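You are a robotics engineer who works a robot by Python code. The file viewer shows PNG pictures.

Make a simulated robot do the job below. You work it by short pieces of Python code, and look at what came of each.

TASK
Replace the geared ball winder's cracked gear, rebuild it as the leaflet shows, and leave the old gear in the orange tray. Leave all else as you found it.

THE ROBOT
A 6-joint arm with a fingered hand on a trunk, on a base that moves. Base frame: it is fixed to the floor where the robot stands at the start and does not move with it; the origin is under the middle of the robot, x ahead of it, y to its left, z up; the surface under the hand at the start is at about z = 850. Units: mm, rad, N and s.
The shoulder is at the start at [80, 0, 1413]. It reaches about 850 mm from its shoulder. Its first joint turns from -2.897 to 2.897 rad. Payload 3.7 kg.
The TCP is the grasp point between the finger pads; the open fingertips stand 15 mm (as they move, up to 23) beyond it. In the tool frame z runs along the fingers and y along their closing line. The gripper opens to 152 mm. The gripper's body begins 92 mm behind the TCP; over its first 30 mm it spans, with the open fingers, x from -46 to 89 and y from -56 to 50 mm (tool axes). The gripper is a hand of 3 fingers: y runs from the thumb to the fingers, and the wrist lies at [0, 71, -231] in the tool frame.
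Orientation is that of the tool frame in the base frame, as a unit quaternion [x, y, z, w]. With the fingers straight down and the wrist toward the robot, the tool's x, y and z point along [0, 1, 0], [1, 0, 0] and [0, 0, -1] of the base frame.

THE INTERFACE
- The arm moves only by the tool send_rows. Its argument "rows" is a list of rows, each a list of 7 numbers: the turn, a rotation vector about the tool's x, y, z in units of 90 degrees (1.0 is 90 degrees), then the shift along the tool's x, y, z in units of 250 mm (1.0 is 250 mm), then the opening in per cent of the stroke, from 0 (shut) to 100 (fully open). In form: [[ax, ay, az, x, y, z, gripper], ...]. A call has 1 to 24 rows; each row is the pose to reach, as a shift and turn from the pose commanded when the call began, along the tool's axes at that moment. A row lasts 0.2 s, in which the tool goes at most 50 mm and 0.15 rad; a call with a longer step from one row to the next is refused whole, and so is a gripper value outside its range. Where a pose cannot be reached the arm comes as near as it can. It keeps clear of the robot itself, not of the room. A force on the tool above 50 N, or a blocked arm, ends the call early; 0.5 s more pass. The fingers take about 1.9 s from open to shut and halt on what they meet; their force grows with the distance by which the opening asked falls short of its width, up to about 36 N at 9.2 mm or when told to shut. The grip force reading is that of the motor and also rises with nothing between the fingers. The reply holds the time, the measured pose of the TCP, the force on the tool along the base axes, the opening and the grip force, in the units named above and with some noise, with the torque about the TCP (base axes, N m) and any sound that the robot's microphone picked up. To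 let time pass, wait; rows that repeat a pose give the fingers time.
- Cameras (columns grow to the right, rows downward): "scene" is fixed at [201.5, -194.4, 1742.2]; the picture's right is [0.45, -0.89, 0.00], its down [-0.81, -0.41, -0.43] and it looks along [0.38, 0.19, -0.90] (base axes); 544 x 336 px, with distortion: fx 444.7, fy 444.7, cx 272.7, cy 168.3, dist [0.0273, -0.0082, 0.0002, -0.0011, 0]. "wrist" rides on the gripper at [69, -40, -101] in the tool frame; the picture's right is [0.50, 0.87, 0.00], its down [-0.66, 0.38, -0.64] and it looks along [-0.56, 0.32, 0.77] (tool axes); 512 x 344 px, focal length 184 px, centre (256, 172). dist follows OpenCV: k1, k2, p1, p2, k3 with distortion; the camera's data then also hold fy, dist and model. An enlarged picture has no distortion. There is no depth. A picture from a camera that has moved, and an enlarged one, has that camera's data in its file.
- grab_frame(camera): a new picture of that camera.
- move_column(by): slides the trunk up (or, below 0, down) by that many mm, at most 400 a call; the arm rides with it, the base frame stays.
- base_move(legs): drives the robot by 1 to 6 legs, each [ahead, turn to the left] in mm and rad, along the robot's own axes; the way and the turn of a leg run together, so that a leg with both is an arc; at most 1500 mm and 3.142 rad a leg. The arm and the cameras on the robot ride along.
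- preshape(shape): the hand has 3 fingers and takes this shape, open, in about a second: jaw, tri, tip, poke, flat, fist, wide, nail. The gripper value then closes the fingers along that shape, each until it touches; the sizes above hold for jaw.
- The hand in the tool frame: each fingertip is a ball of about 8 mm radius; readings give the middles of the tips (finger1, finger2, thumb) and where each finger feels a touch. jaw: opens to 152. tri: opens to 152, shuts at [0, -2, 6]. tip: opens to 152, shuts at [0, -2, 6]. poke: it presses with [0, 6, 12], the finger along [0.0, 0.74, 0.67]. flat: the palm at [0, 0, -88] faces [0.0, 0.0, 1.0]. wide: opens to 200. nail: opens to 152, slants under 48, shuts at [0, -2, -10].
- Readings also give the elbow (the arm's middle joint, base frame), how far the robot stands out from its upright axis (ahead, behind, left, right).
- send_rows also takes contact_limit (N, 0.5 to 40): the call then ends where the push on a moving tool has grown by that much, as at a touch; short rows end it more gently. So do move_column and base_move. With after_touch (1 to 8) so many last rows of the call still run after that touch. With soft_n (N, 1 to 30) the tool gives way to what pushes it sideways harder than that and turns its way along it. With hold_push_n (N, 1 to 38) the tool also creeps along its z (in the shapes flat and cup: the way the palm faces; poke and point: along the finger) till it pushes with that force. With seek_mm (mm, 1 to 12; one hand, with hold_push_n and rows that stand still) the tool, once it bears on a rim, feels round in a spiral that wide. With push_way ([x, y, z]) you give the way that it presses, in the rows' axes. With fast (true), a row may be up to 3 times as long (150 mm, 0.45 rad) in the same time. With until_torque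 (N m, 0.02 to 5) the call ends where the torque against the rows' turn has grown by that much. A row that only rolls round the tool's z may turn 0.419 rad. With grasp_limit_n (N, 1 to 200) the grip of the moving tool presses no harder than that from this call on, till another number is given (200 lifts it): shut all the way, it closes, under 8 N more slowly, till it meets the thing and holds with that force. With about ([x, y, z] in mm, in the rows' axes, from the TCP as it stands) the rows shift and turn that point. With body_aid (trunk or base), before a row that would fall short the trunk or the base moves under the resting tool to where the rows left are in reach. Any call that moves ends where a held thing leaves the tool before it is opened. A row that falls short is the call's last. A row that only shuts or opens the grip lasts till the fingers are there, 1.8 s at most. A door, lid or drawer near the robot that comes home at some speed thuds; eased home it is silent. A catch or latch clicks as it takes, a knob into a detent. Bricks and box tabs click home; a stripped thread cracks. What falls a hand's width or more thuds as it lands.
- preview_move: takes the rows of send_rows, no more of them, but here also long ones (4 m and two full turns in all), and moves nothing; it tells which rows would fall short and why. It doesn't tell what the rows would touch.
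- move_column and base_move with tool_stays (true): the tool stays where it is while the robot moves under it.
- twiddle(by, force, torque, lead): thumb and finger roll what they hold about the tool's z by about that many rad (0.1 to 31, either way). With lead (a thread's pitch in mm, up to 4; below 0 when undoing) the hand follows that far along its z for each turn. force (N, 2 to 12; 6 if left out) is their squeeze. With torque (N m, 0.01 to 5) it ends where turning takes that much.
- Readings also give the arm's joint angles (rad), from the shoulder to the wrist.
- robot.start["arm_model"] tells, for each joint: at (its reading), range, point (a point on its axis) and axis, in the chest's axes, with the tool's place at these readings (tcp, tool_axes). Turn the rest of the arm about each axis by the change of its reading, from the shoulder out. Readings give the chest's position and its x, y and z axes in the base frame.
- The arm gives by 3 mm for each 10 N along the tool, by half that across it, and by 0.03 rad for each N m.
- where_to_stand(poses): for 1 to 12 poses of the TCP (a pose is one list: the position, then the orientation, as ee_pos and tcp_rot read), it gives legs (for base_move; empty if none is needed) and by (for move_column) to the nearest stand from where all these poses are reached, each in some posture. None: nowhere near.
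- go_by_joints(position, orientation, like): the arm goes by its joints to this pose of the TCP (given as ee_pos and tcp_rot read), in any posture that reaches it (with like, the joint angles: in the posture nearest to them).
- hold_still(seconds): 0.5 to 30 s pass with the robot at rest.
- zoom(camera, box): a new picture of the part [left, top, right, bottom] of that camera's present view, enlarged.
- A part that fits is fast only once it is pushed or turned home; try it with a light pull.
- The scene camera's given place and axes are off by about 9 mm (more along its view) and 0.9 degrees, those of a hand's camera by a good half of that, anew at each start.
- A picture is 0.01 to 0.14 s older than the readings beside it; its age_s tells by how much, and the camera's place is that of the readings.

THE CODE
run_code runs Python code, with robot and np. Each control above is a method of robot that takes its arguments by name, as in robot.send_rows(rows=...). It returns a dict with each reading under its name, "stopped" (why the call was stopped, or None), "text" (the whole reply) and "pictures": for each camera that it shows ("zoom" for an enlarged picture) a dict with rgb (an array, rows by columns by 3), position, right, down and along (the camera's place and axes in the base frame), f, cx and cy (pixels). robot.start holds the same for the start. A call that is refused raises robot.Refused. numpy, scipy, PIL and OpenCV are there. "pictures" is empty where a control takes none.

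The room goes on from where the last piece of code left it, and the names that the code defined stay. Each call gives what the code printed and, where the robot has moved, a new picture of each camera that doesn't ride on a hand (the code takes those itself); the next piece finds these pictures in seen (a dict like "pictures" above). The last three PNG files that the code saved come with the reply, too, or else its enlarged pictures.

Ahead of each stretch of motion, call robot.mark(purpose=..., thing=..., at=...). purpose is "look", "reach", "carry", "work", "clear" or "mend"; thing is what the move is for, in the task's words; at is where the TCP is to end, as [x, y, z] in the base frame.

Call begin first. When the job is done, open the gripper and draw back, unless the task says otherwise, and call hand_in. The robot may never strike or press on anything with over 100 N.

Request:
begin()

```text
The code runs in /workdir/runs/start0.
time: 0.0
ee_pos: [427.9, -334.8, 922.8]
tcp_rot: [0.707, 0.707, 0.0, 0.0]
wrist_force: [-0.1, 0.1, -0.6]
ft_torque: [-0.03, 0.02, 0.0]
grip_width: 151.9
gripper_force: 0.1
shape: jaw
fingertips: [[73.9, 42.7, 5.7], [-72.7, 42.5, 6.8], [-0.2, -84.2, 6.1]]
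joint angles: [0.674, 0.848, 0.0, 0.625, -0.459, -2.011, -0.757]
elbow: [299.7, -175.1, 1216.5]
trunk travel left (down, up): [-773.0, 67.0]
robot x, y, heading: [-2.5, 0.1, 0.001]
stands out: [561.0, 268.0, 304.0, 420.0]
chest position: [-0.6, -0.7, 1412.9]
chest axes: [[1.0, 0.0, 0.0], [0.0, 1.0, 0.0001], [0.0, -0.0001, 1.0]]
at 0 s; pictures: scene
```

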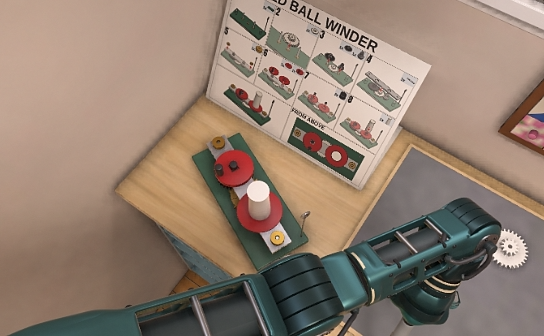

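```python
import numpy as np, cv2
from PIL import Image
print({k:v for k,v in robot.start.items() if k not in ('pictures','text')})
def save(p,name,scale=1):
    im=Image.fromarray(p['rgb'].astype(np.uint8))
    if scale!=1: im=im.resize((int(im.width*scale),int(im.height*scale)),Image.LANCZOS)
    im.save(name)
z=robot.zoom(camera='scene',box=[200,0,440,190])['pictures']['zoom']
print({k:(v if k!='rgb' else v.shape) for k,v in z.items()})
save(z,'a.png',2)
z=robot.zoom(camera='scene',box=[170,120,340,280])['pictures']['zoom']
print({k:(v if k!='rgb' else v.shape) for k,v in z.items()})
save(z,'b.png',2)
w=robot.grab_frame(camera='wrist')['pictures']['wrist']
print({k:(v if k!='rgb' else v.shape) for k,v in w.items()})
save(w,'c.png',2)
```

```text
{'stopped': None, 'time': 0.0, 'ee_pos': [427.9, -334.8, 922.8], 'tcp_rot': [0.707, 0.707, 0.0, 0.0], 'wrist_force': [-0.1, 0.1, -0.6], 'ft_torque': [-0.03, 0.02, 0.0], 'grip_width': 151.9, 'gripper_force': 0.1, 'shape': 'jaw', 'fingertips': [[73.9, 42.7, 5.7], [-72.7, 42.5, 6.8], [-0.2, -84.2, 6.1]], 'joint angles': [0.674, 0.848, 0.0, 0.625, -0.459, -2.011, -0.757], 'elbow': [299.7, -175.1, 1216.5], 'trunk travel left (down, up)': [-773.0, 67.0], 'robot x, y, heading': [-2.5, 0.1, 0.001], 'stands out': [561.0, 268.0, 304.0, 420.0], 'chest position': [-0.6, -0.7, 1412.9], 'chest axes': [[1.0, 0.0, 0.0], [0.0, 1.0, 0.0001], [0.0, -0.0001, 1.0]], 'arm_model': {'at': [0.6744, 0.84858, 0.0, 0.62483, -0.45937, -2.0101, -0.75677], 'range': [[-2.86234, 2.86234], [-1.15192, 2.16421], [0.0, 0.0], [0.03491, 2.56563], [-2.86234, 2.86234], [-2.00713, 0.95993], [-3.00197, 3.00197]], 'point': [[80.0, 0.2, 98.3], [80.0, 0.2, 0.1], [140.0, -47.8, -67.6], [298.1, -174.2, -199.2], [360.5, -224.1, -242.3], [498.9, -334.7, -259.5], [453.9, -334.7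, -313.2]], 'axis': [[0.0, -0.0001, -1.0], [-0.6244, -0.7811, 0.0001], [0.0, 0.0, 0.0], [-0.6244, -0.7811, 0.0001], [0.7774, -0.6214, -0.0971], [-0.526, -0.727, 0.4414], [-0.6427, -0.0001, -0.7661]], 'slides': [False, False, False, False, False, False, False], 'tcp': [428.2, -334.8, -490.1], 'tool_axes': [[0.0, 1.0, -0.0001], [1.0, 0.0, 0.0001], [0.0001, -0.0001, -1.0]]}}
{'position': array([ 201.5, -194.4, 1742.2]), 'right': array([ 0.4549, -0.8905,  0.    ]), 'down': array([-0.8051, -0.4112, -0.4275]), 'along': array([ 0.3807,  0.1945, -0.904 ]), 'f': 781.5, 'cx': 189.0, 'cy': 294.6, 'age_s': 0.125, 'rgb': (333, 544, 3)}
{'position': array([ 201.5, -194.4, 1742.2]), 'right': array([ 0.4549, -0.8905,  0.    ]), 'down': array([-0.8051, -0.4112, -0.4275]), 'along': array([ 0.3807,  0.1945, -0.904 ]), 'f': 925.9, 'cx': 308.5, 'cy': 100.5, 'age_s': 0.125, 'rgb': (333, 544, 3)}
{'position': array([ 389.3, -265.8, 1022.6]), 'right': array([ 8.659e-01,  5.001e-01, -7.000e-04]), 'down': array([ 0.3836, -0.6634,  0.6425]), 'along': array([ 0.3209, -0.5566, -0.7663]), 'f': 184.3, 'cx': 256.0, 'cy': 172.0, 'age_s': 0.111, 'rgb': (344, 512, 3)}
at 0 s; pictures: a.png, b.png, c.png
```

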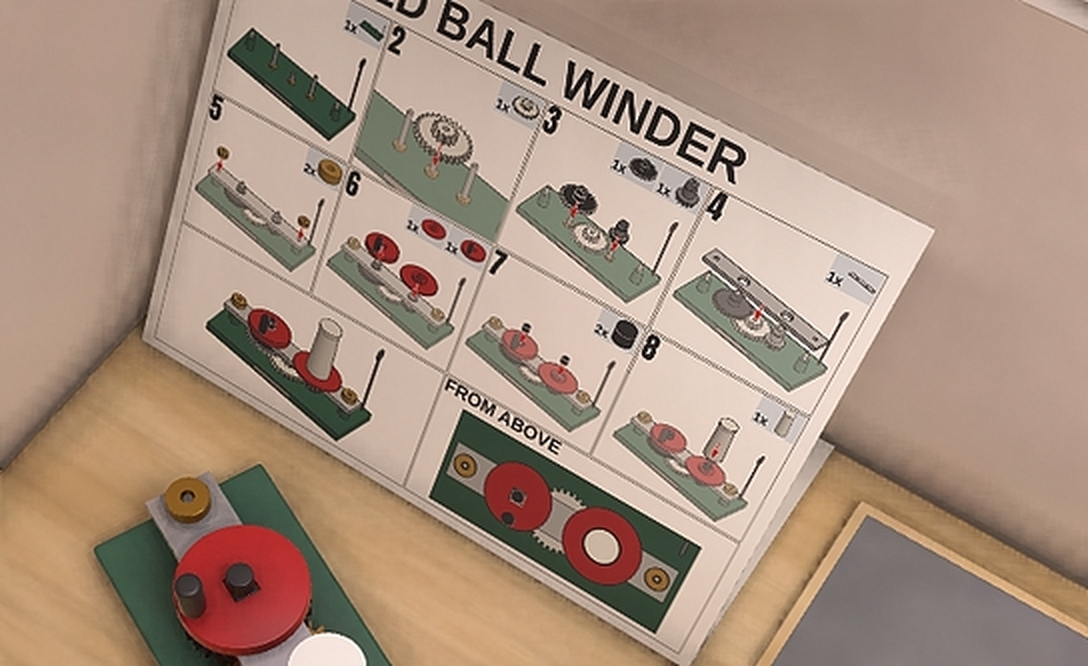

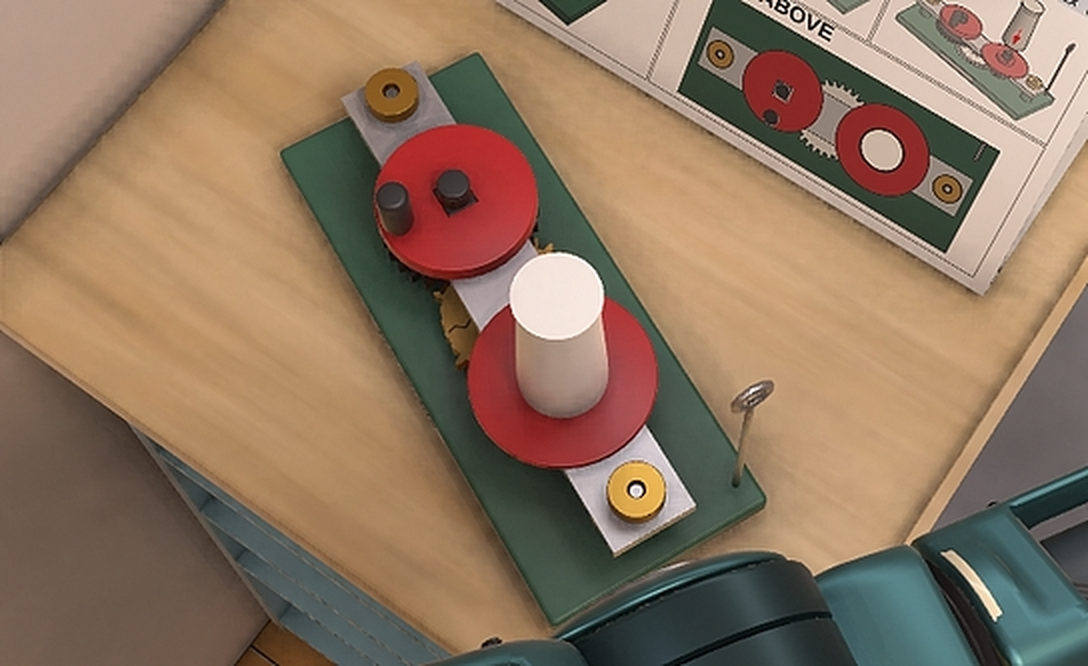

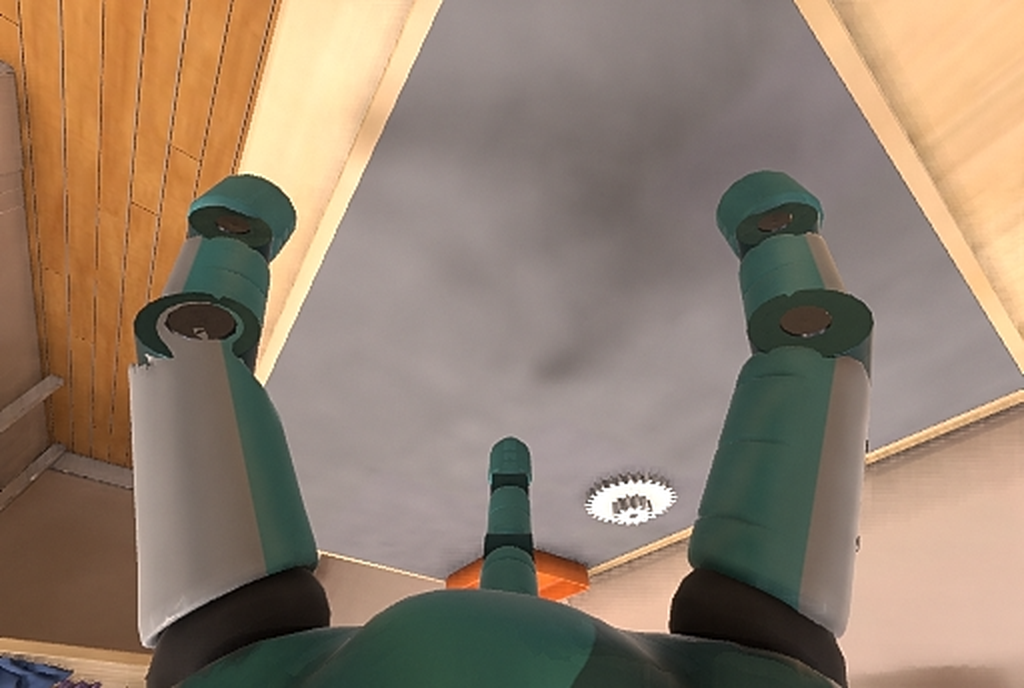

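```python
def zm(box,name,cam='scene',scale=2):
    z=robot.zoom(camera=cam,box=box)['pictures']['zoom']
    save(z,name,scale); return z
z1=zm([215,0,305,60],'a.png')
z2=zm([255,15,345,80],'b.png')
z3=zm([305,40,395,100],'c.png')
```

```text
at 0 s; pictures: a.png, b.png, c.png
```

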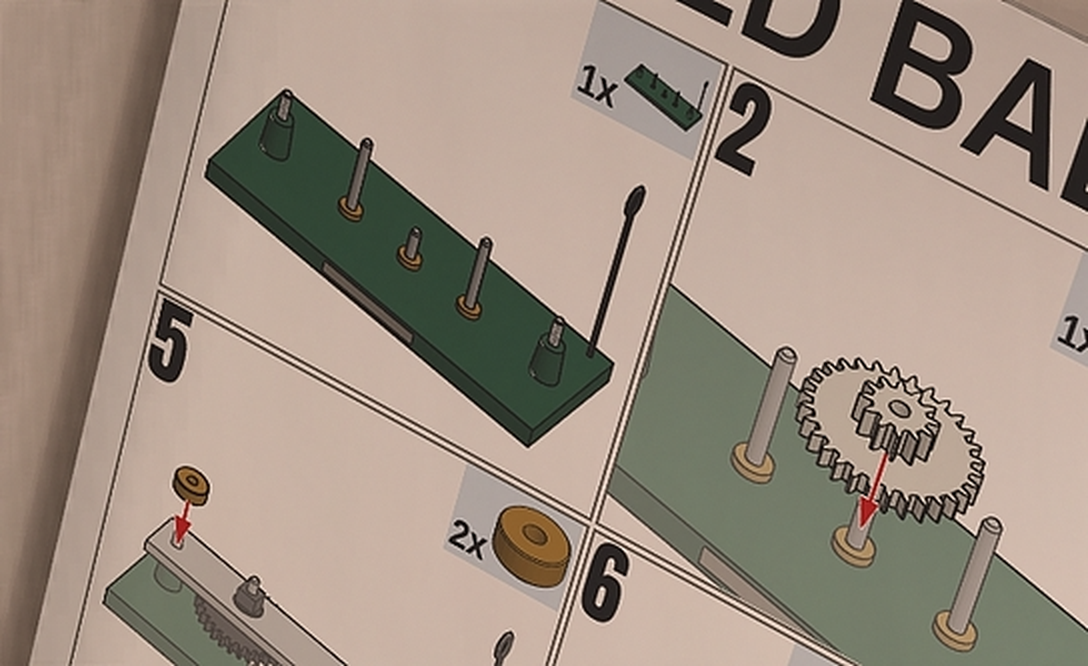

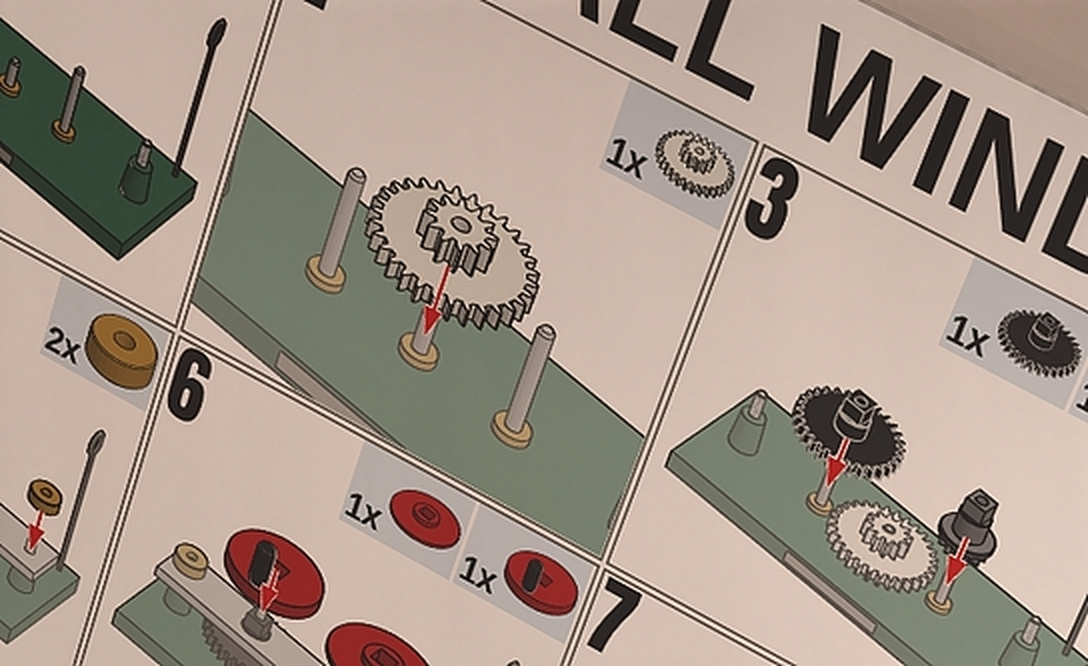

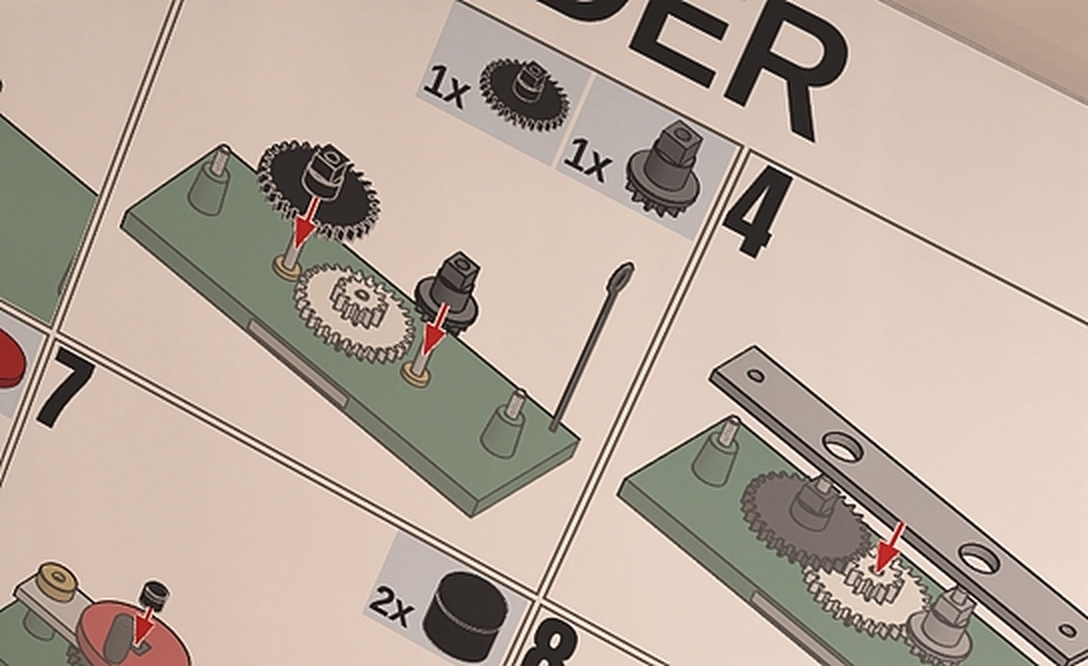

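```python
z1=zm([345,60,435,120],'a.png')
z2=zm([215,38,305,100],'b.png')
z3=zm([295,82,395,155],'c.png')
```

```text
at 0 s; pictures: a.png, b.png, c.png
```

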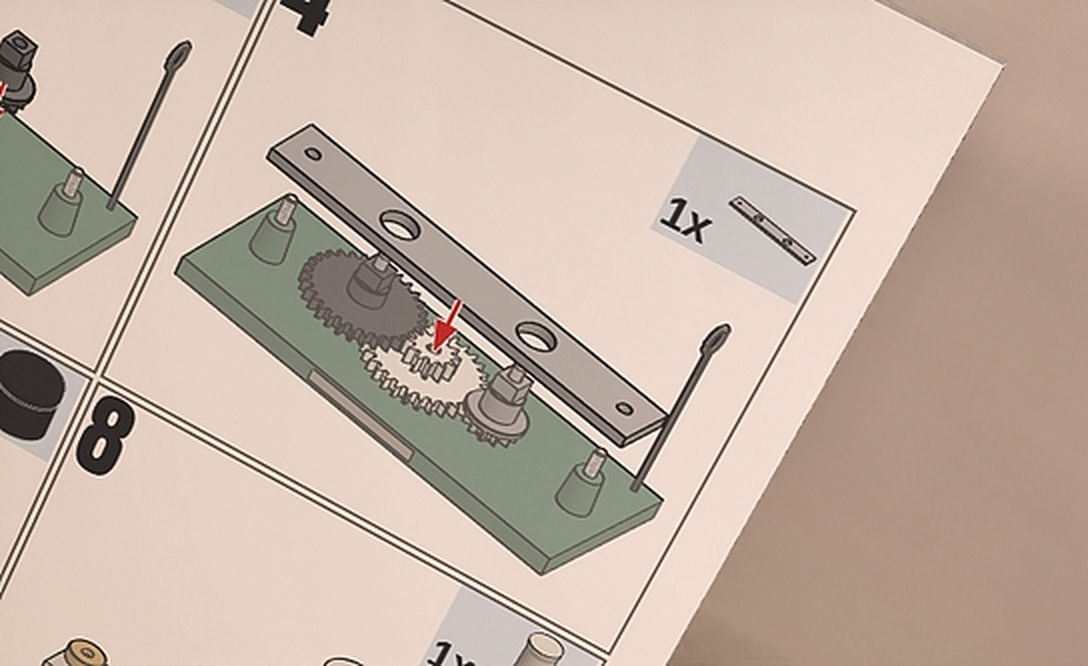

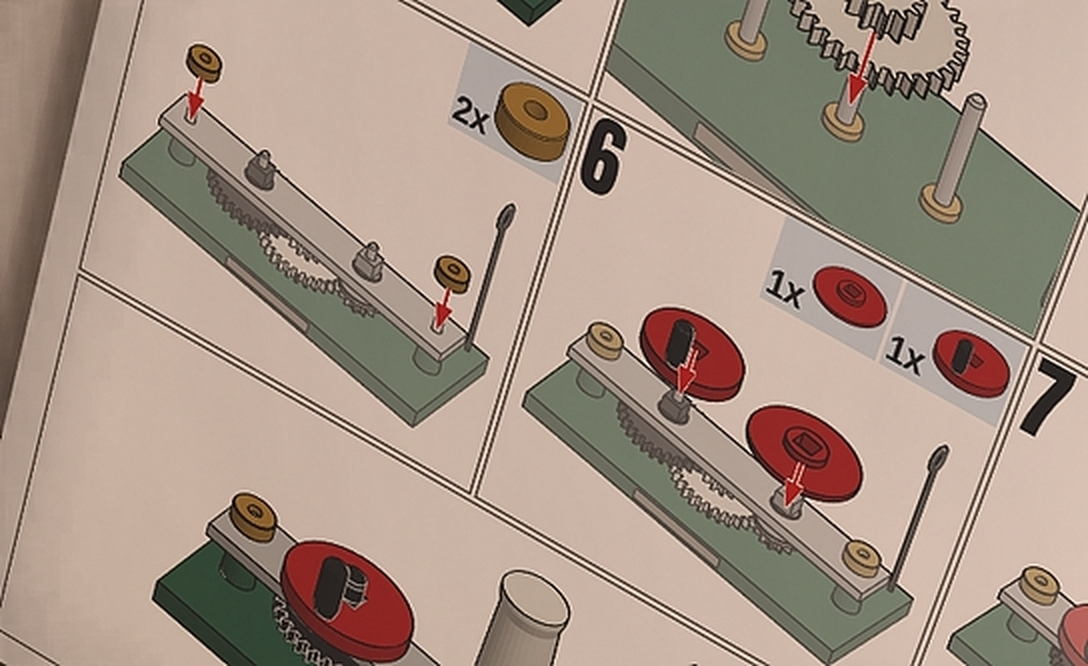

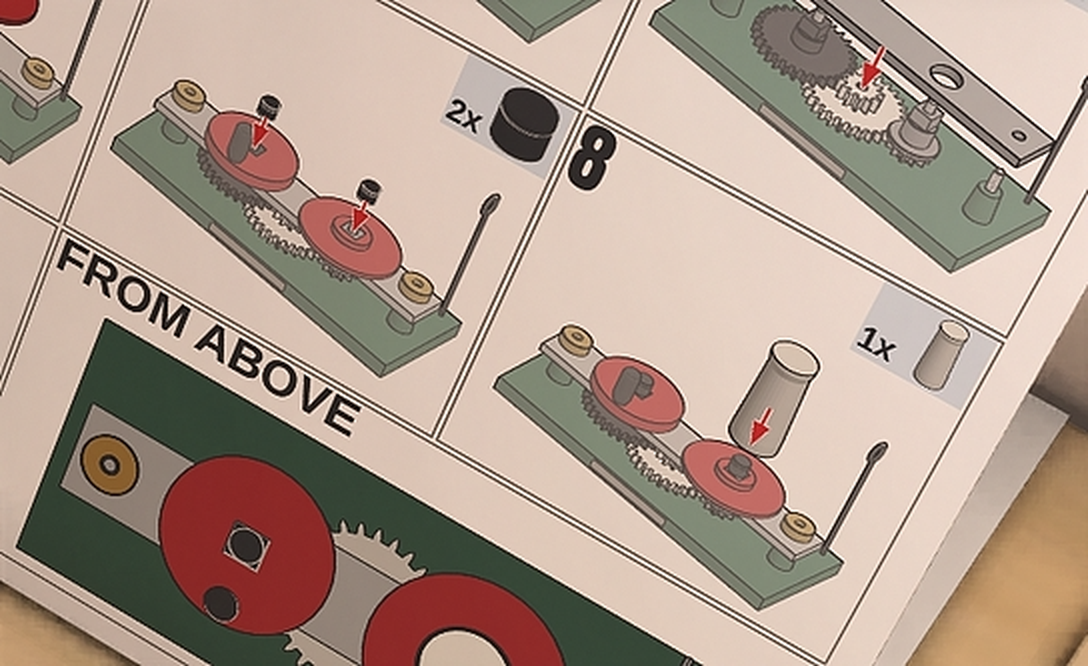

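```python
z1=zm([205,75,295,135],'a.png')
z2=zm([280,115,380,185],'b.png')
z3=zm([190,128,280,198],'c.png')
```

```text
at 0 s; pictures: a.png, b.png, c.png
```

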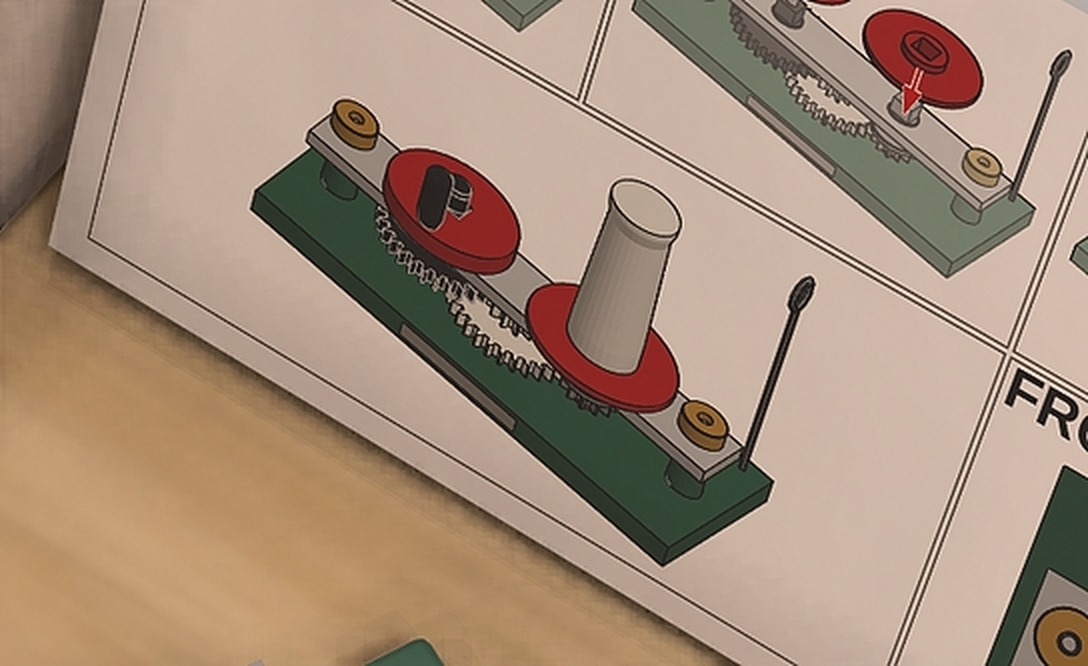

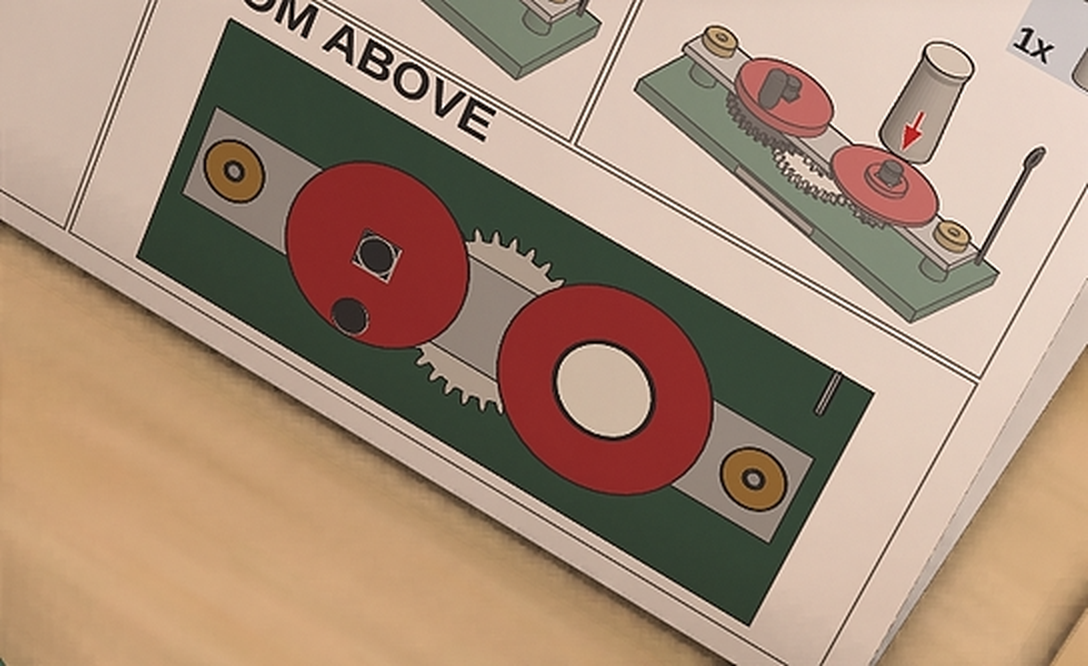

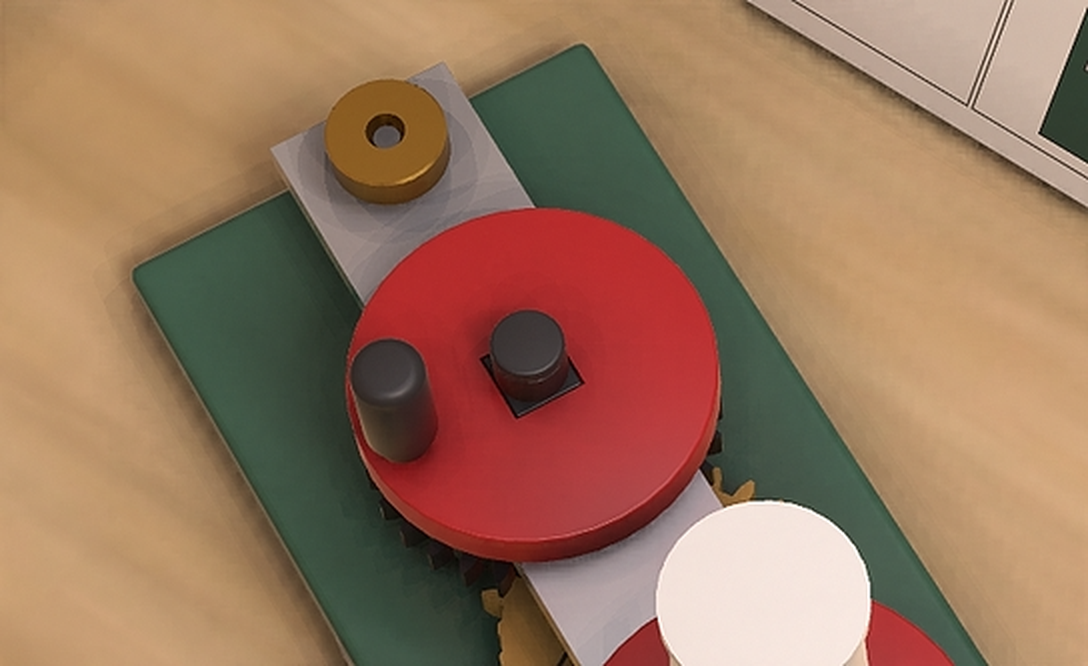

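```python
z1=zm([225,175,325,265],'a.png')
z2=zm([455,215,544,285],'b.png')
z3=zm([330,120,544,336],'c.png')
```

```text
at 0 s; pictures: a.png, b.png, c.png
```

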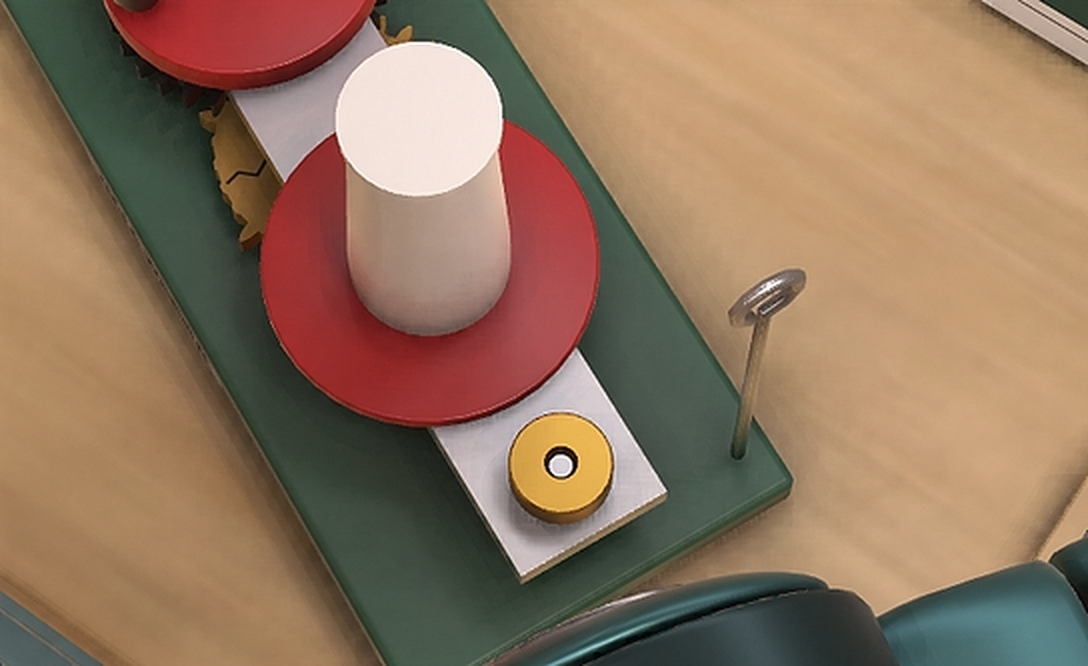

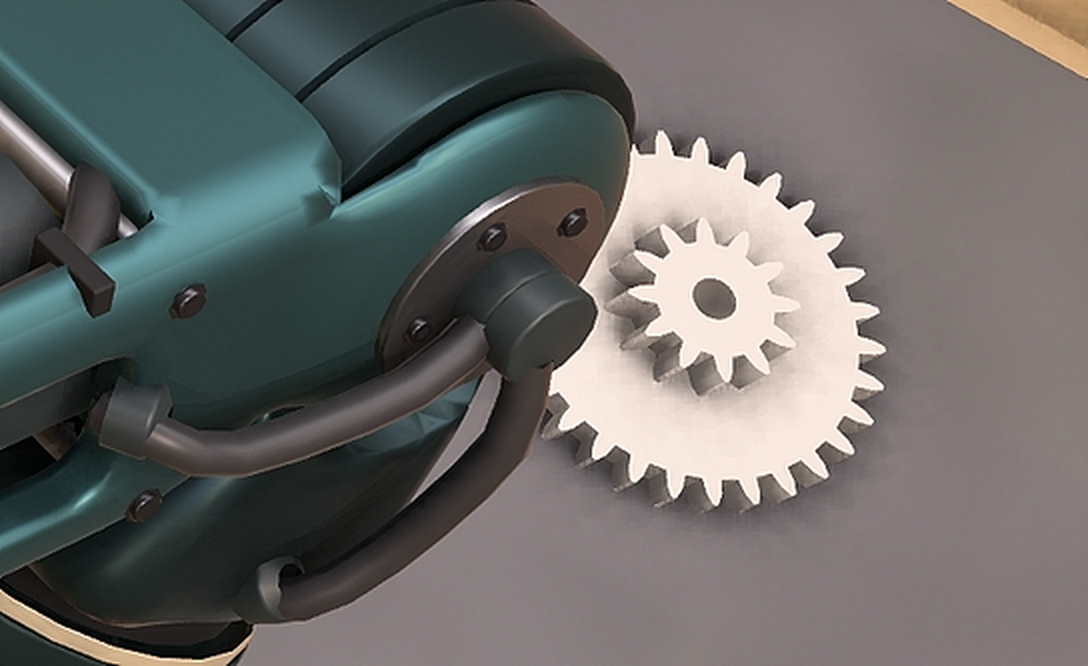

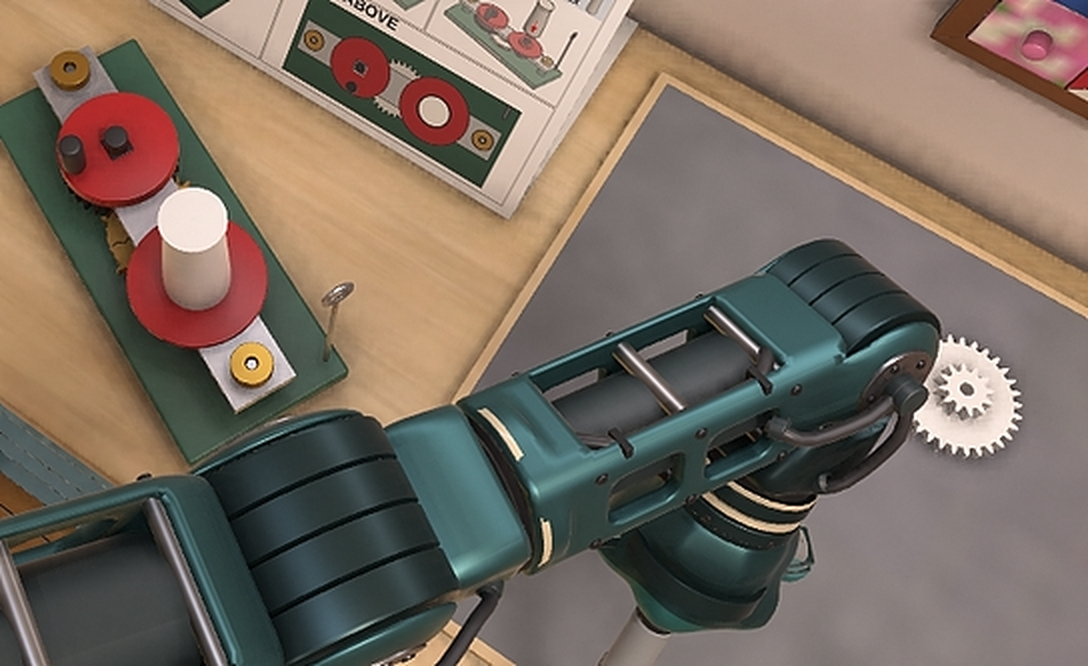

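```python
s=robot.grab_frame(camera='scene')['pictures']['scene']; save(s,'a.png',2)
print({k:(v if k!='rgb' else v.shape) for k,v in s.items()})
z2=zm([200,200,370,320],'b.png',cam='wrist')
print({k:(v if k!='rgb' else v.shape) for k,v in z2.items()})
print(robot.start['text'] if 'text' in robot.start else '')
```

```text
{'position': array([ 201.5, -194.4, 1742.2]), 'right': array([ 0.4549, -0.8905,  0.    ]), 'down': array([-0.8051, -0.4112, -0.4275]), 'along': array([ 0.3807,  0.1945, -0.904 ]), 'f': 444.7, 'cx': 272.7, 'cy': 168.3, 'fy': 444.7, 'dist': array([ 0.0273, -0.0082,  0.0002, -0.0011,  0.    ]), 'model': 'radial', 'age_s': 0.125, 'rgb': (336, 544, 3)}
{'position': array([ 389.3, -265.8, 1022.6]), 'right': array([ 8.659e-01,  5.001e-01, -7.000e-04]), 'down': array([ 0.3836, -0.6634,  0.6425]), 'along': array([ 0.3209, -0.5566, -0.7663]), 'f': 528.3, 'cx': 172.9, 'cy': -80.3, 'age_s': 0.111, 'rgb': (344, 512, 3)}
time: 0.0
ee_pos: [427.9, -334.8, 922.8]
tcp_rot: [0.707, 0.707, 0.0, 0.0]
wrist_force: [-0.1, 0.1, -0.6]
ft_torque: [-0.03, 0.02, 0.0]
grip_width: 151.9
gripper_force: 0.1
shape: jaw
fingertips: [[73.9, 42.7, 5.7], [-72.7, 42.5, 6.8], [-0.2, -84.2, 6.1]]
joint angles: [0.674, 0.848, 0.0, 0.625, -0.459, -2.011, -0.757]
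elbow: [299.7, -175.1, 1216.5]
trunk travel left (down, up): [-773.0, 67.0]
robot x, y, heading: [-2.5, 0.1, 0.001]
stands out: [561.0, 268.0, 304.0, 420.0]
chest position: [-0.6, -0.7, 1412.9]
chest axes: [[1.0, 0.0, 0.0], [0.0, 1.0, 0.0001], [0.0, -0.0001, 1.0]]
at 0 s; pictures: a.png, b.png
```

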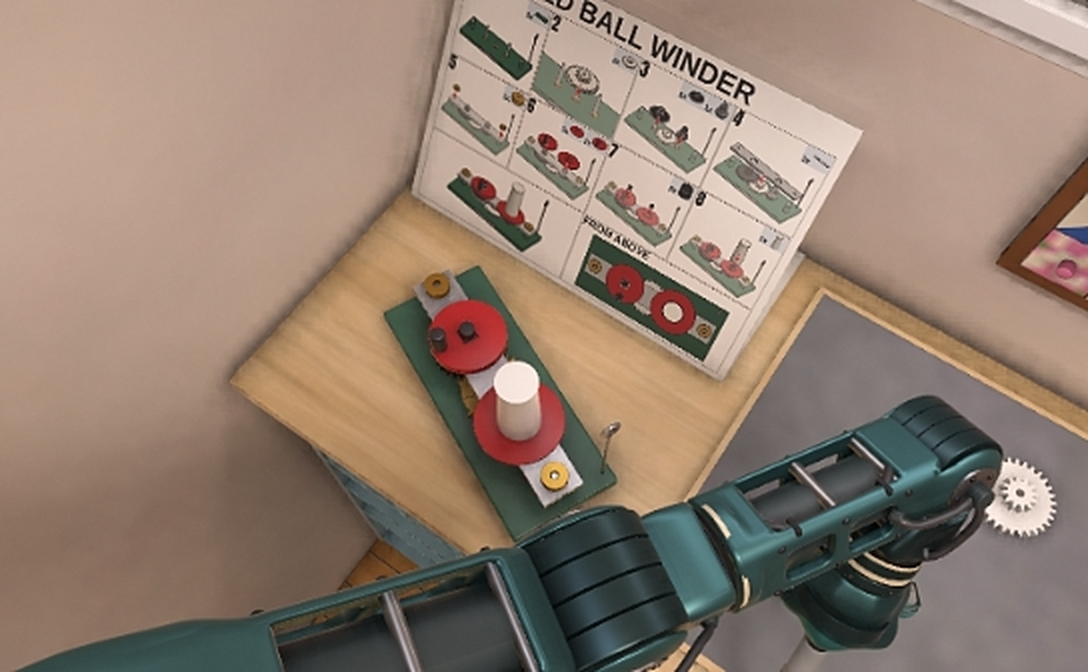

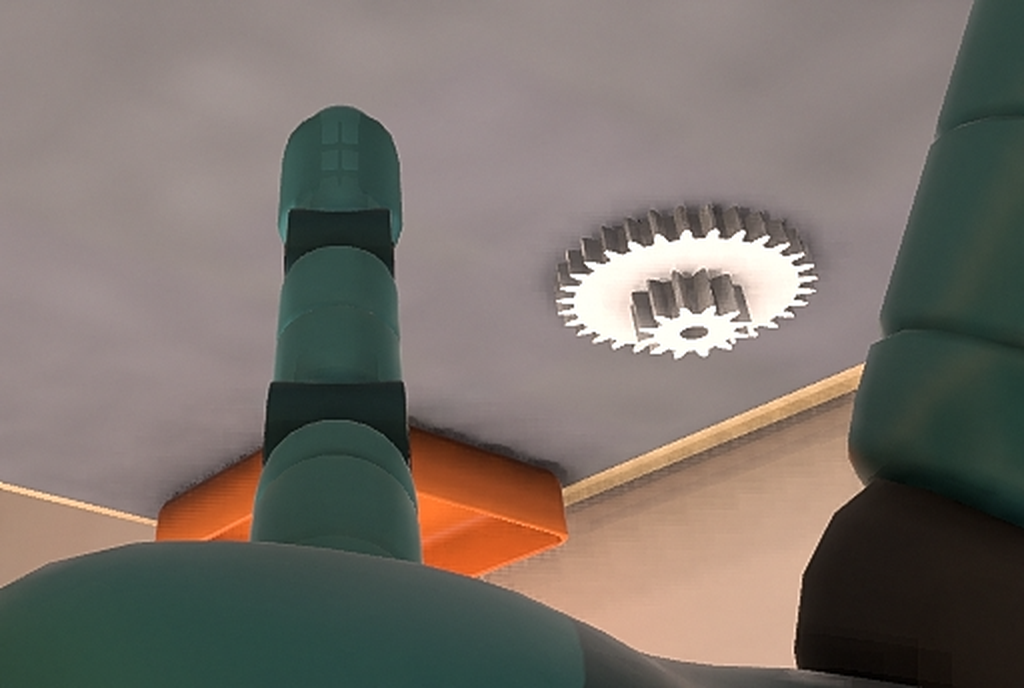

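```python
import time
from scipy.spatial.transform import Rotation as Rot
def ray(p,u,v):
    x=(u-p['cx'])/p['f']; y=(v-p['cy'])/p.get('fy',p['f'])
    if 'dist' in p:
        K=np.array([[p['f'],0,p['cx']],[0,p.get('fy',p['f']),p['cy']],[0,0,1]])
        x,y=cv2.undistortPoints(np.array([[[u,v]]],float),K,np.array(p['dist']))[0,0]
    d=x*np.array(p['right'])+y*np.array(p['down'])+np.array(p['along'])
    return np.array(p['position'],float),d/np.linalg.norm(d)
def hit(p,u,v,z):
    o,d=ray(p,u,v); return o+d*(z-o[2])/d[2]
np.set_printoptions(precision=1,suppress=True,linewidth=160)
S0=s
for n,(u,v,z) in dict(tabFL=(231,381,850),tabBL=(412,192,850),matBL=(822,288,850),base1=(384,313,860),base2=(478,266,860),base3=(617,484,860),nutA=(436,284,905),nutB=(555,474,905),capA=(466,329,920),cone=(516,381,980),coneb=(519,422,905),eye=(611,430,950),eyeb=(604,470,860),leafR=(723,379,850),leafTop=(862,131,1100),gear=(1020,494,870)).items():
    print(n,hit(S0,u/2,v/2,z))
W0=w
for n,(u,v,z) in dict(gear=(631,515,870),trayc=(530,546,850),trayr=(588,575,850),trayl=(448,578,850),e1=(440,0,850),e2=(268,380,850),e3=(795,0,850),e4=(1020,365,850),e5=(1020,392,850),e6=(590,572,850),e7=(320,553,850),e8=(440,580,850)).items():
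    print(n,hit(W0,u/2,v/2,z))
```

```text
tabFL [375.7 275.6 850. ]
tabBL [675.4 227.4 850. ]
matBL [ 774.8 -254.8  850. ]
base1 [517.4 168.1 860. ]
base2 [617.3 104.3 860. ]
base3 [ 458.5 -144.9  860. ]
nutA [556.3 118.3 905. ]
nutB [427.1 -89.6 905. ]
capA [518.4  59.  920. ]
cone [469.6 -26.9 980. ]
coneb [458.4 -33.7 905. ]
eye [ 476.8 -122.9  950. ]
eyeb [ 465.8 -126.8  860. ]
leafR [ 619.6 -197.1  850. ]
leafTop [ 781.5 -215.7 1100. ]
gear [ 629.5 -506.3  870. ]
gear [ 642.9 -494.8  870. ]
trayc [ 628.2 -639.   850. ]
trayr [ 740.3 -678.2  850. ]
trayl [ 588.8 -778.6  850. ]
e1 [ 363.2 -270.2  850. ]
e2 [ 336.6 -499.6  850. ]
e3 [ 468.6 -209.4  850. ]
e4 [ 752.2 -243.4  850. ]
e5 [ 784.2 -254.1  850. ]
e6 [ 736.1 -668.6  850. ]
e7 [ 426.8 -778.6  850. ]
e8 [ 582.6 -790.7  850. ]
at 0 s; pictures: none, as the robot has not moved
```

```python
AM=robot.start['arm_model']
from scipy.optimize import least_squares
Q0=np.array(AM['at']); RNG=np.array(AM['range']); PT=np.array(AM['point']); AX=np.array(AM['axis'])
T0=np.array(AM['tcp']); R0=np.array(AM['tool_axes']).T
def fk(q,chest=np.array([-0.6,-0.7,1412.9]),pts=False):
    R=np.eye(3); t=np.zeros(3); P=[]
    for i in range(7):
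        P.append(R@PT[i]+t+chest)
        if i==2: continue
        a=AX[i]/np.linalg.norm(AX[i])
        Ri=Rot.from_rotvec(a*(q[i]-Q0[i])).as_matrix()
        t=R@(PT[i]-Ri@PT[i])+t; R=R@Ri
    if pts: return np.array(P)
    return R@T0+t+chest, R@R0
RD=np.array([[0,1,0],[1,0,0],[0,0,-1.]]).T
def Ry(deg): return Rot.from_euler('z',deg,degrees=True).as_matrix()@RD
idx=[0,1,3,4,5,6]
def ik(p,R,q0=None,chest=np.array([-0.6,-0.7,1412.9]),lim=True):
    q=np.array(Q0 if q0 is None else q0,float)
    def f(x):
        qq=q.copy(); qq[idx]=x
        pp,RR=fk(qq,chest)
        return np.r_[pp-p,200*Rot.from_matrix(RR@R.T).as_rotvec()]
    if lim:
        lo,hi=RNG[idx,0],RNG[idx,1]
        r=least_squares(f,np.clip(q[idx],lo+1e-4,hi-1e-4),bounds=(lo,hi))
    else: r=least_squares(f,q[idx])
    q[idx]=r.x
    return q,np.linalg.norm(r.fun)
np.set_printoptions(precision=2,suppress=True,linewidth=160)
for n,p in dict(nutA=[556,118,900],mid=[490,15,880],midup=[490,15,1020],nutB=[427,-90,900],mat1=[450,-300,860],mat2=[620,-300,860],mat3=[450,-500,860],gear=[635,-500,860],tray=[660,-710,890]).items():
    print(n)
    for yaw in [-150,-120,-90,-60,-30,0,30,60,90,120,150,180]:
        q,e=ik(np.array(p,float),Ry(yaw))
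        if e<1: print('   ',yaw,q)
```

```text
nutA
    -150 [-0.2   0.38  0.    1.4   0.23 -1.12  2.79]
    -120 [-0.13  0.45  0.    1.28  0.56 -1.31  2.2 ]
    -90 [-0.1   0.58  0.    1.07  0.69 -1.56  1.7 ]
    -60 [-0.11  0.74  0.    0.75  0.64 -1.77  1.2 ]
    90 [-0.38  0.73  0.    0.78 -0.65 -1.76 -1.24]
    120 [-0.39  0.57  0.    1.09 -0.69 -1.55 -1.73]
    150 [-0.35  0.45  0.    1.3  -0.54 -1.29 -2.23]
    180 [-0.28  0.38  0.    1.4  -0.2  -1.11 -2.83]
mid
    -150 [ 0.06  0.16  0.    1.66  0.38 -1.23  2.54]
    -120 [ 0.12  0.24  0.    1.54  0.64 -1.49  2.02]
    -90 [ 0.13  0.35  0.    1.37  0.71 -1.78  1.57]
    90 [-0.21  0.37  0.    1.35 -0.71 -1.82 -1.51]
    120 [-0.2   0.25  0.    1.52 -0.66 -1.53 -1.95]
    150 [-0.14  0.16  0.    1.65 -0.43 -1.26 -2.46]
midup
    -120 [ 0.12  0.37  0.    1.91  0.67 -1.88  2.32]
    120 [-0.2   0.38  0.    1.89 -0.7  -1.91 -2.26]
    150 [-0.14  0.31  0.    2.01 -0.41 -1.72 -2.66]
nutB
    -150 [ 0.41  0.06  0.    1.86  0.55 -1.47  2.28]
    -120 [ 0.45  0.16  0.    1.74  0.71 -1.77  1.84]
    90 [ 0.05  0.16  0.    1.73 -0.72 -1.78 -1.82]
    120 [ 0.09  0.06  0.    1.86 -0.56 -1.48 -2.26]
    150 [ 0.19 -0.    0.    1.93 -0.22 -1.27 -2.81]
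mat1
    -150 [ 0.82  0.5   0.    1.05  0.69 -1.41  1.73]
    -120 [ 0.82  0.67  0.    0.73  0.66 -1.63  1.24]
    30 [ 0.55  0.77  0.    0.54 -0.6  -1.67 -1.02]
    60 [ 0.53  0.56  0.    0.94 -0.7  -1.51 -1.53]
    90 [ 0.55  0.43  0.    1.18 -0.61 -1.25 -2.03]
    120 [ 0.62  0.34  0.    1.31 -0.32 -1.03 -2.64]
mat2
mat3
gear
tray
at 0 s; pictures: none, as the robot has not moved
```

```python
for (u,v) in [(345,582),(380,540),(318,447),(400,553),(420,566)]:
    print(u,v,hit(S0,u/2,v/2,0))
ch=np.array([0,0,0.])
for D in [350,400,450,500,550,600,640]:
    row=[]
    for H in [200,280,360,440,520,600]:
        ok=[]; q=np.array([0,0.3,0,1.4,-0.5,-1.3,-2.3])
        for yaw in range(170,-10,-10):
            qq,e=ik(np.array([80+D,0,-H]),Ry(yaw),q,ch)
            if e<0.5 and qq[3]>0.5: ok.append(yaw); q=qq
        row.append(f"{min(ok)}..{max(ok)}" if ok else '-')
    print(D,row)
def quat(R): return list(Rot.from_matrix(R).as_quat())
for name,ps in dict(all=[([556,118,900],148),([490,15,1020],148),([427,-90,900],90),([635,-500,865],90),([660,-715,880],90)],tray=[([635,-500,865],90),([660,-715,880],90)],gear=[([556,118,900],148),([490,15,1020],148),([427,-90,900],90),([635,-500,865],90)]).items():
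    r=robot.where_to_stand(poses=[list(map(float,p))+quat(Ry(y)) for p,y in ps])
    print(name,r['text'])
```

```text
345 582 [299.41 285.27   0.  ]
380 540 [397.71 267.97  -0.  ]
318 447 [502.09 480.3    0.  ]
400 553 [393.81 220.23   0.  ]
420 566 [389.98 173.07   0.  ]
350 ['-', '-', '140..160', '110..170', '90..170', '50..170']
400 ['-', '-', '120..160', '100..170', '80..170', '0..170']
450 ['-', '140..160', '110..170', '90..170', '60..170', '80..170']
500 ['160..160', '120..160', '100..170', '70..170', '80..170', '120..170']
550 ['120..160', '100..170', '70..170', '90..170', '120..170', '-']
600 ['100..170', '100..170', '110..170', '130..170', '-', '-']
640 ['130..170', '130..170', '140..170', '-', '-', '-']
all legs: None
by: None
tray legs: None
by: None
gear legs: None
by: None
at 0 s; pictures: scene
```

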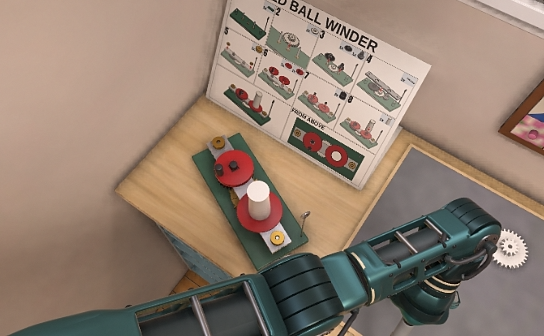

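```python
def wts(ps):
    r=robot.where_to_stand(poses=[list(map(float,p))+quat(Ry(y) if np.isscalar(y) else y) for p,y in ps])
    return r['legs'],r['by']
for p in [[635,-500,865],[660,-715,880],[620,-680,900],[556,118,900],[490,15,1020],[427,-90,900]]:
    for y in [60,90,120,150,180]:
        print(p,y,wts([(p,y)]))
```

```text
[635, -500, 865] 60 (None, None)
[635, -500, 865] 90 ([[0.0, -1.571], [375.0, 0.0], [0.0, 1.571]], -300.0)
[635, -500, 865] 120 ([[0.0, -1.571], [375.0, 0.0], [0.0, 1.571]], -300.0)
[635, -500, 865] 150 ([[0.0, -1.571], [450.0, 0.0], [0.0, 1.571]], -300.0)
[635, -500, 865] 180 ([[0.0, -1.571], [375.0, 0.0], [0.0, 1.571]], -300.0)
[660, -715, 880] 60 (None, None)
[660, -715, 880] 90 (None, None)
[660, -715, 880] 120 ([[0.0, -1.571], [600.0, 0.0], [0.0, 1.571]], -300.0)
[660, -715, 880] 150 ([[0.0, -1.571], [600.0, 0.0], [0.0, 1.571]], -300.0)
[660, -715, 880] 180 ([[0.0, -1.571], [600.0, 0.0], [0.0, 1.571]], -300.0)
[620, -680, 900] 60 (None, None)
[620, -680, 900] 90 ([[0.0, -1.571], [525.0, 0.0], [0.0, 1.571]], -300.0)
[620, -680, 900] 120 ([[0.0, -1.571], [600.0, 0.0], [0.0, 1.571]], -300.0)
[620, -680, 900] 150 ([[0.0, -1.571], [600.0, 0.0], [0.0, 1.571]], -200.0)
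[620, -680, 900] 180 ([[0.0, -1.571], [600.0, 0.0], [0.0, 1.571]], -200.0)
[556, 118, 900] 60 ([[0.0, 0.845], [903.1, 0.0], [0.0, -1.368]], -200.0)
[556, 118, 900] 90 ([[75.0, 0.0]], 0.0)
[556, 118, 900] 120 ([[75.0, 0.0]], -100.0)
[556, 118, 900] 150 ([], -100.0)
[556, 118, 900] 180 ([], -100.0)
[490, 15, 1020] 60 (None, None)
[490, 15, 1020] 90 ([[0.0, 1.047]], 0.0)
[490, 15, 1020] 120 ([], 0.0)
[490, 15, 1020] 150 ([], 0.0)
[490, 15, 1020] 180 ([[0.0, -1.571], [75.0, 0.0], [0.0, 1.571]], 0.0)
[427, -90, 900] 60 ([[0.0, 0.524]], 0.0)
[427, -90, 900] 90 ([], 0.0)
[427, -90, 900] 120 ([], 0.0)
[427, -90, 900] 150 ([], 0.0)
[427, -90, 900] 180 ([], 0.0)
at 0 s; pictures: scene
```

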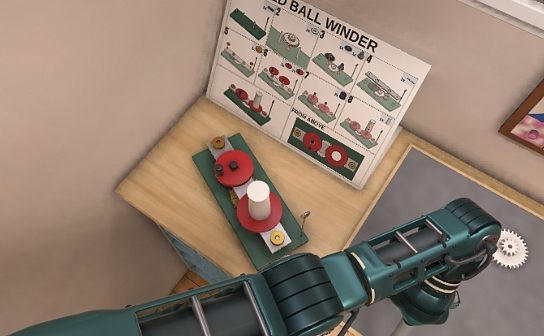

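```python
for i in range(4):
    r=robot.grab_frame(camera='wrist')
    print({k:v for k,v in r.items() if k not in ('pictures',)}, r['pictures']['wrist']['position'])
import inspect
print([m for m in dir(robot) if not m.startswith('_')])
```

```text
{'stopped': None, 'text': 'taken', 'taken': ''} [ 389.3 -265.8 1022.6]
{'stopped': None, 'text': 'taken', 'taken': ''} [ 389.3 -265.8 1022.6]
{'stopped': None, 'text': 'taken', 'taken': ''} [ 389.3 -265.8 1022.6]
{'stopped': None, 'text': 'taken', 'taken': ''} [ 389.3 -265.8 1022.6]
['Refused', 'start']
at 0 s; pictures: none, as the robot has not moved
```

```python
import pickle
def mosaic(cam,box,k=6,rep=1):
    W,H=(544,336) if cam=='scene' else (512,344)
    f0=444.7 if cam=='scene' else 184.3
    c0=(272.7,168.3) if cam=='scene' else (256.,172.)
    l,t,r,b=box; tw,th=W/k,H/k
    nx=max(1,int(np.ceil((r-l-tw)/(tw*0.85)))+1); ny=max(1,int(np.ceil((b-t-th)/(th*0.85)))+1)
    F=f0*k; ow,oh=int((r-l)*k),int((b-t)*k); cx=(c0[0]-l)*k; cy=(c0[1]-t)*k
    acc=np.zeros((oh,ow,3),np.float32); wt=np.zeros((oh,ow),np.float32)
    for x0 in (np.linspace(l,r-tw,nx) if nx>1 else [(l+r-tw)/2]):
        for y0 in (np.linspace(t,b-th,ny) if ny>1 else [(t+b-th)/2]):
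            x0=min(max(x0,0),W-tw); y0=min(max(y0,0),H-th)
            for _ in range(rep):
                z=robot.zoom(camera=cam,box=[float(x0),float(y0),float(x0+tw),float(y0+th)])['pictures']['zoom']
                s_=F/z['f']; M=np.array([[s_,0,cx-s_*z['cx']],[0,s_,cy-s_*z['cy']]])
                im=z['rgb'].astype(np.float32); h,w_=im.shape[:2]
                yy,xx=np.mgrid[:h,:w_]; m=np.clip(np.minimum(np.minimum(xx,w_-1-xx),np.minimum(yy,h-1-yy))/15.,1e-3,1).astype(np.float32)
                mm=cv2.warpAffine(m,M,(ow,oh)); acc+=cv2.warpAffine(im,M,(ow,oh),flags=cv2.INTER_CUBIC,borderMode=cv2.BORDER_REPLICATE)*mm[...,None]; wt+=mm
    return dict(rgb=np.clip(acc/np.maximum(wt,1e-6)[...,None],0,255).astype(np.uint8),position=z['position'],right=z['right'],down=z['down'],along=z['along'],f=F,cx=cx,cy=cy,cam=cam)
t=time.time()
SM0=mosaic('scene',[100,0,544,336])
print(time.time()-t,SM0['rgb'].shape)
t=time.time()
WM0=mosaic('wrist',[0,0,512,344],k=4)
WM0['tcp']=np.array(robot.start['ee_pos']); WM0['R']=Rot.from_quat(robot.start['tcp_rot']).as_matrix()
print(time.time()-t,WM0['rgb'].shape)
def crop(p,box,name,scale=1,grid=None,pts=None,lines=None,gamma=1.0):
    l,t,r,b=[int(x) for x in box]; l=max(l,0);t=max(t,0)
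    im=p['rgb'][t:b,l:r].copy()
    if gamma!=1: im=(255*(im/255.)**gamma).astype(np.uint8)
    im=cv2.resize(im,None,fx=scale,fy=scale,interpolation=cv2.INTER_CUBIC)
    tr=lambda q:((np.array(q,float)-[l,t]+0.5)*scale-0.5)
    if grid:
        for x in range((l//grid+1)*grid,r,grid):
            X=int(round(tr([x,0])[0])); cv2.line(im,(X,0),(X,8),(0,255,255),1); cv2.putText(im,str(x),(X-14,20),0,0.4,(0,255,255),1)
        for y in range((t//grid+1)*grid,b,grid):
            Y=int(round(tr([0,y])[1])); cv2.line(im,(0,Y),(8,Y),(0,255,255),1); cv2.putText(im,str(y),(10,Y+4),0,0.4,(0,255,255),1)
    for L in (lines or []):
        P=(tr(L)*16).round().astype(np.int32); cv2.polylines(im,[P],False,(0,255,0),1,cv2.LINE_AA,4)
    for q in (pts if pts is not None else []):
        X,Y=(tr(q)*16).round().astype(int); cv2.circle(im,(int(X),int(Y)),24,(0,255,255),-1,cv2.LINE_AA,4)
    Image.fromarray(im).save(name)
crop(SM0,[500,750,1400,1650],'a.png',1.1,grid=100)
pickle.dump((SM0,WM0),open('m0.pkl','wb'))
```

```text
75.166268825531 (2016, 2664, 3)
28.70364785194397 (1376, 2048, 3)
at 0 s; pictures: a.png
```

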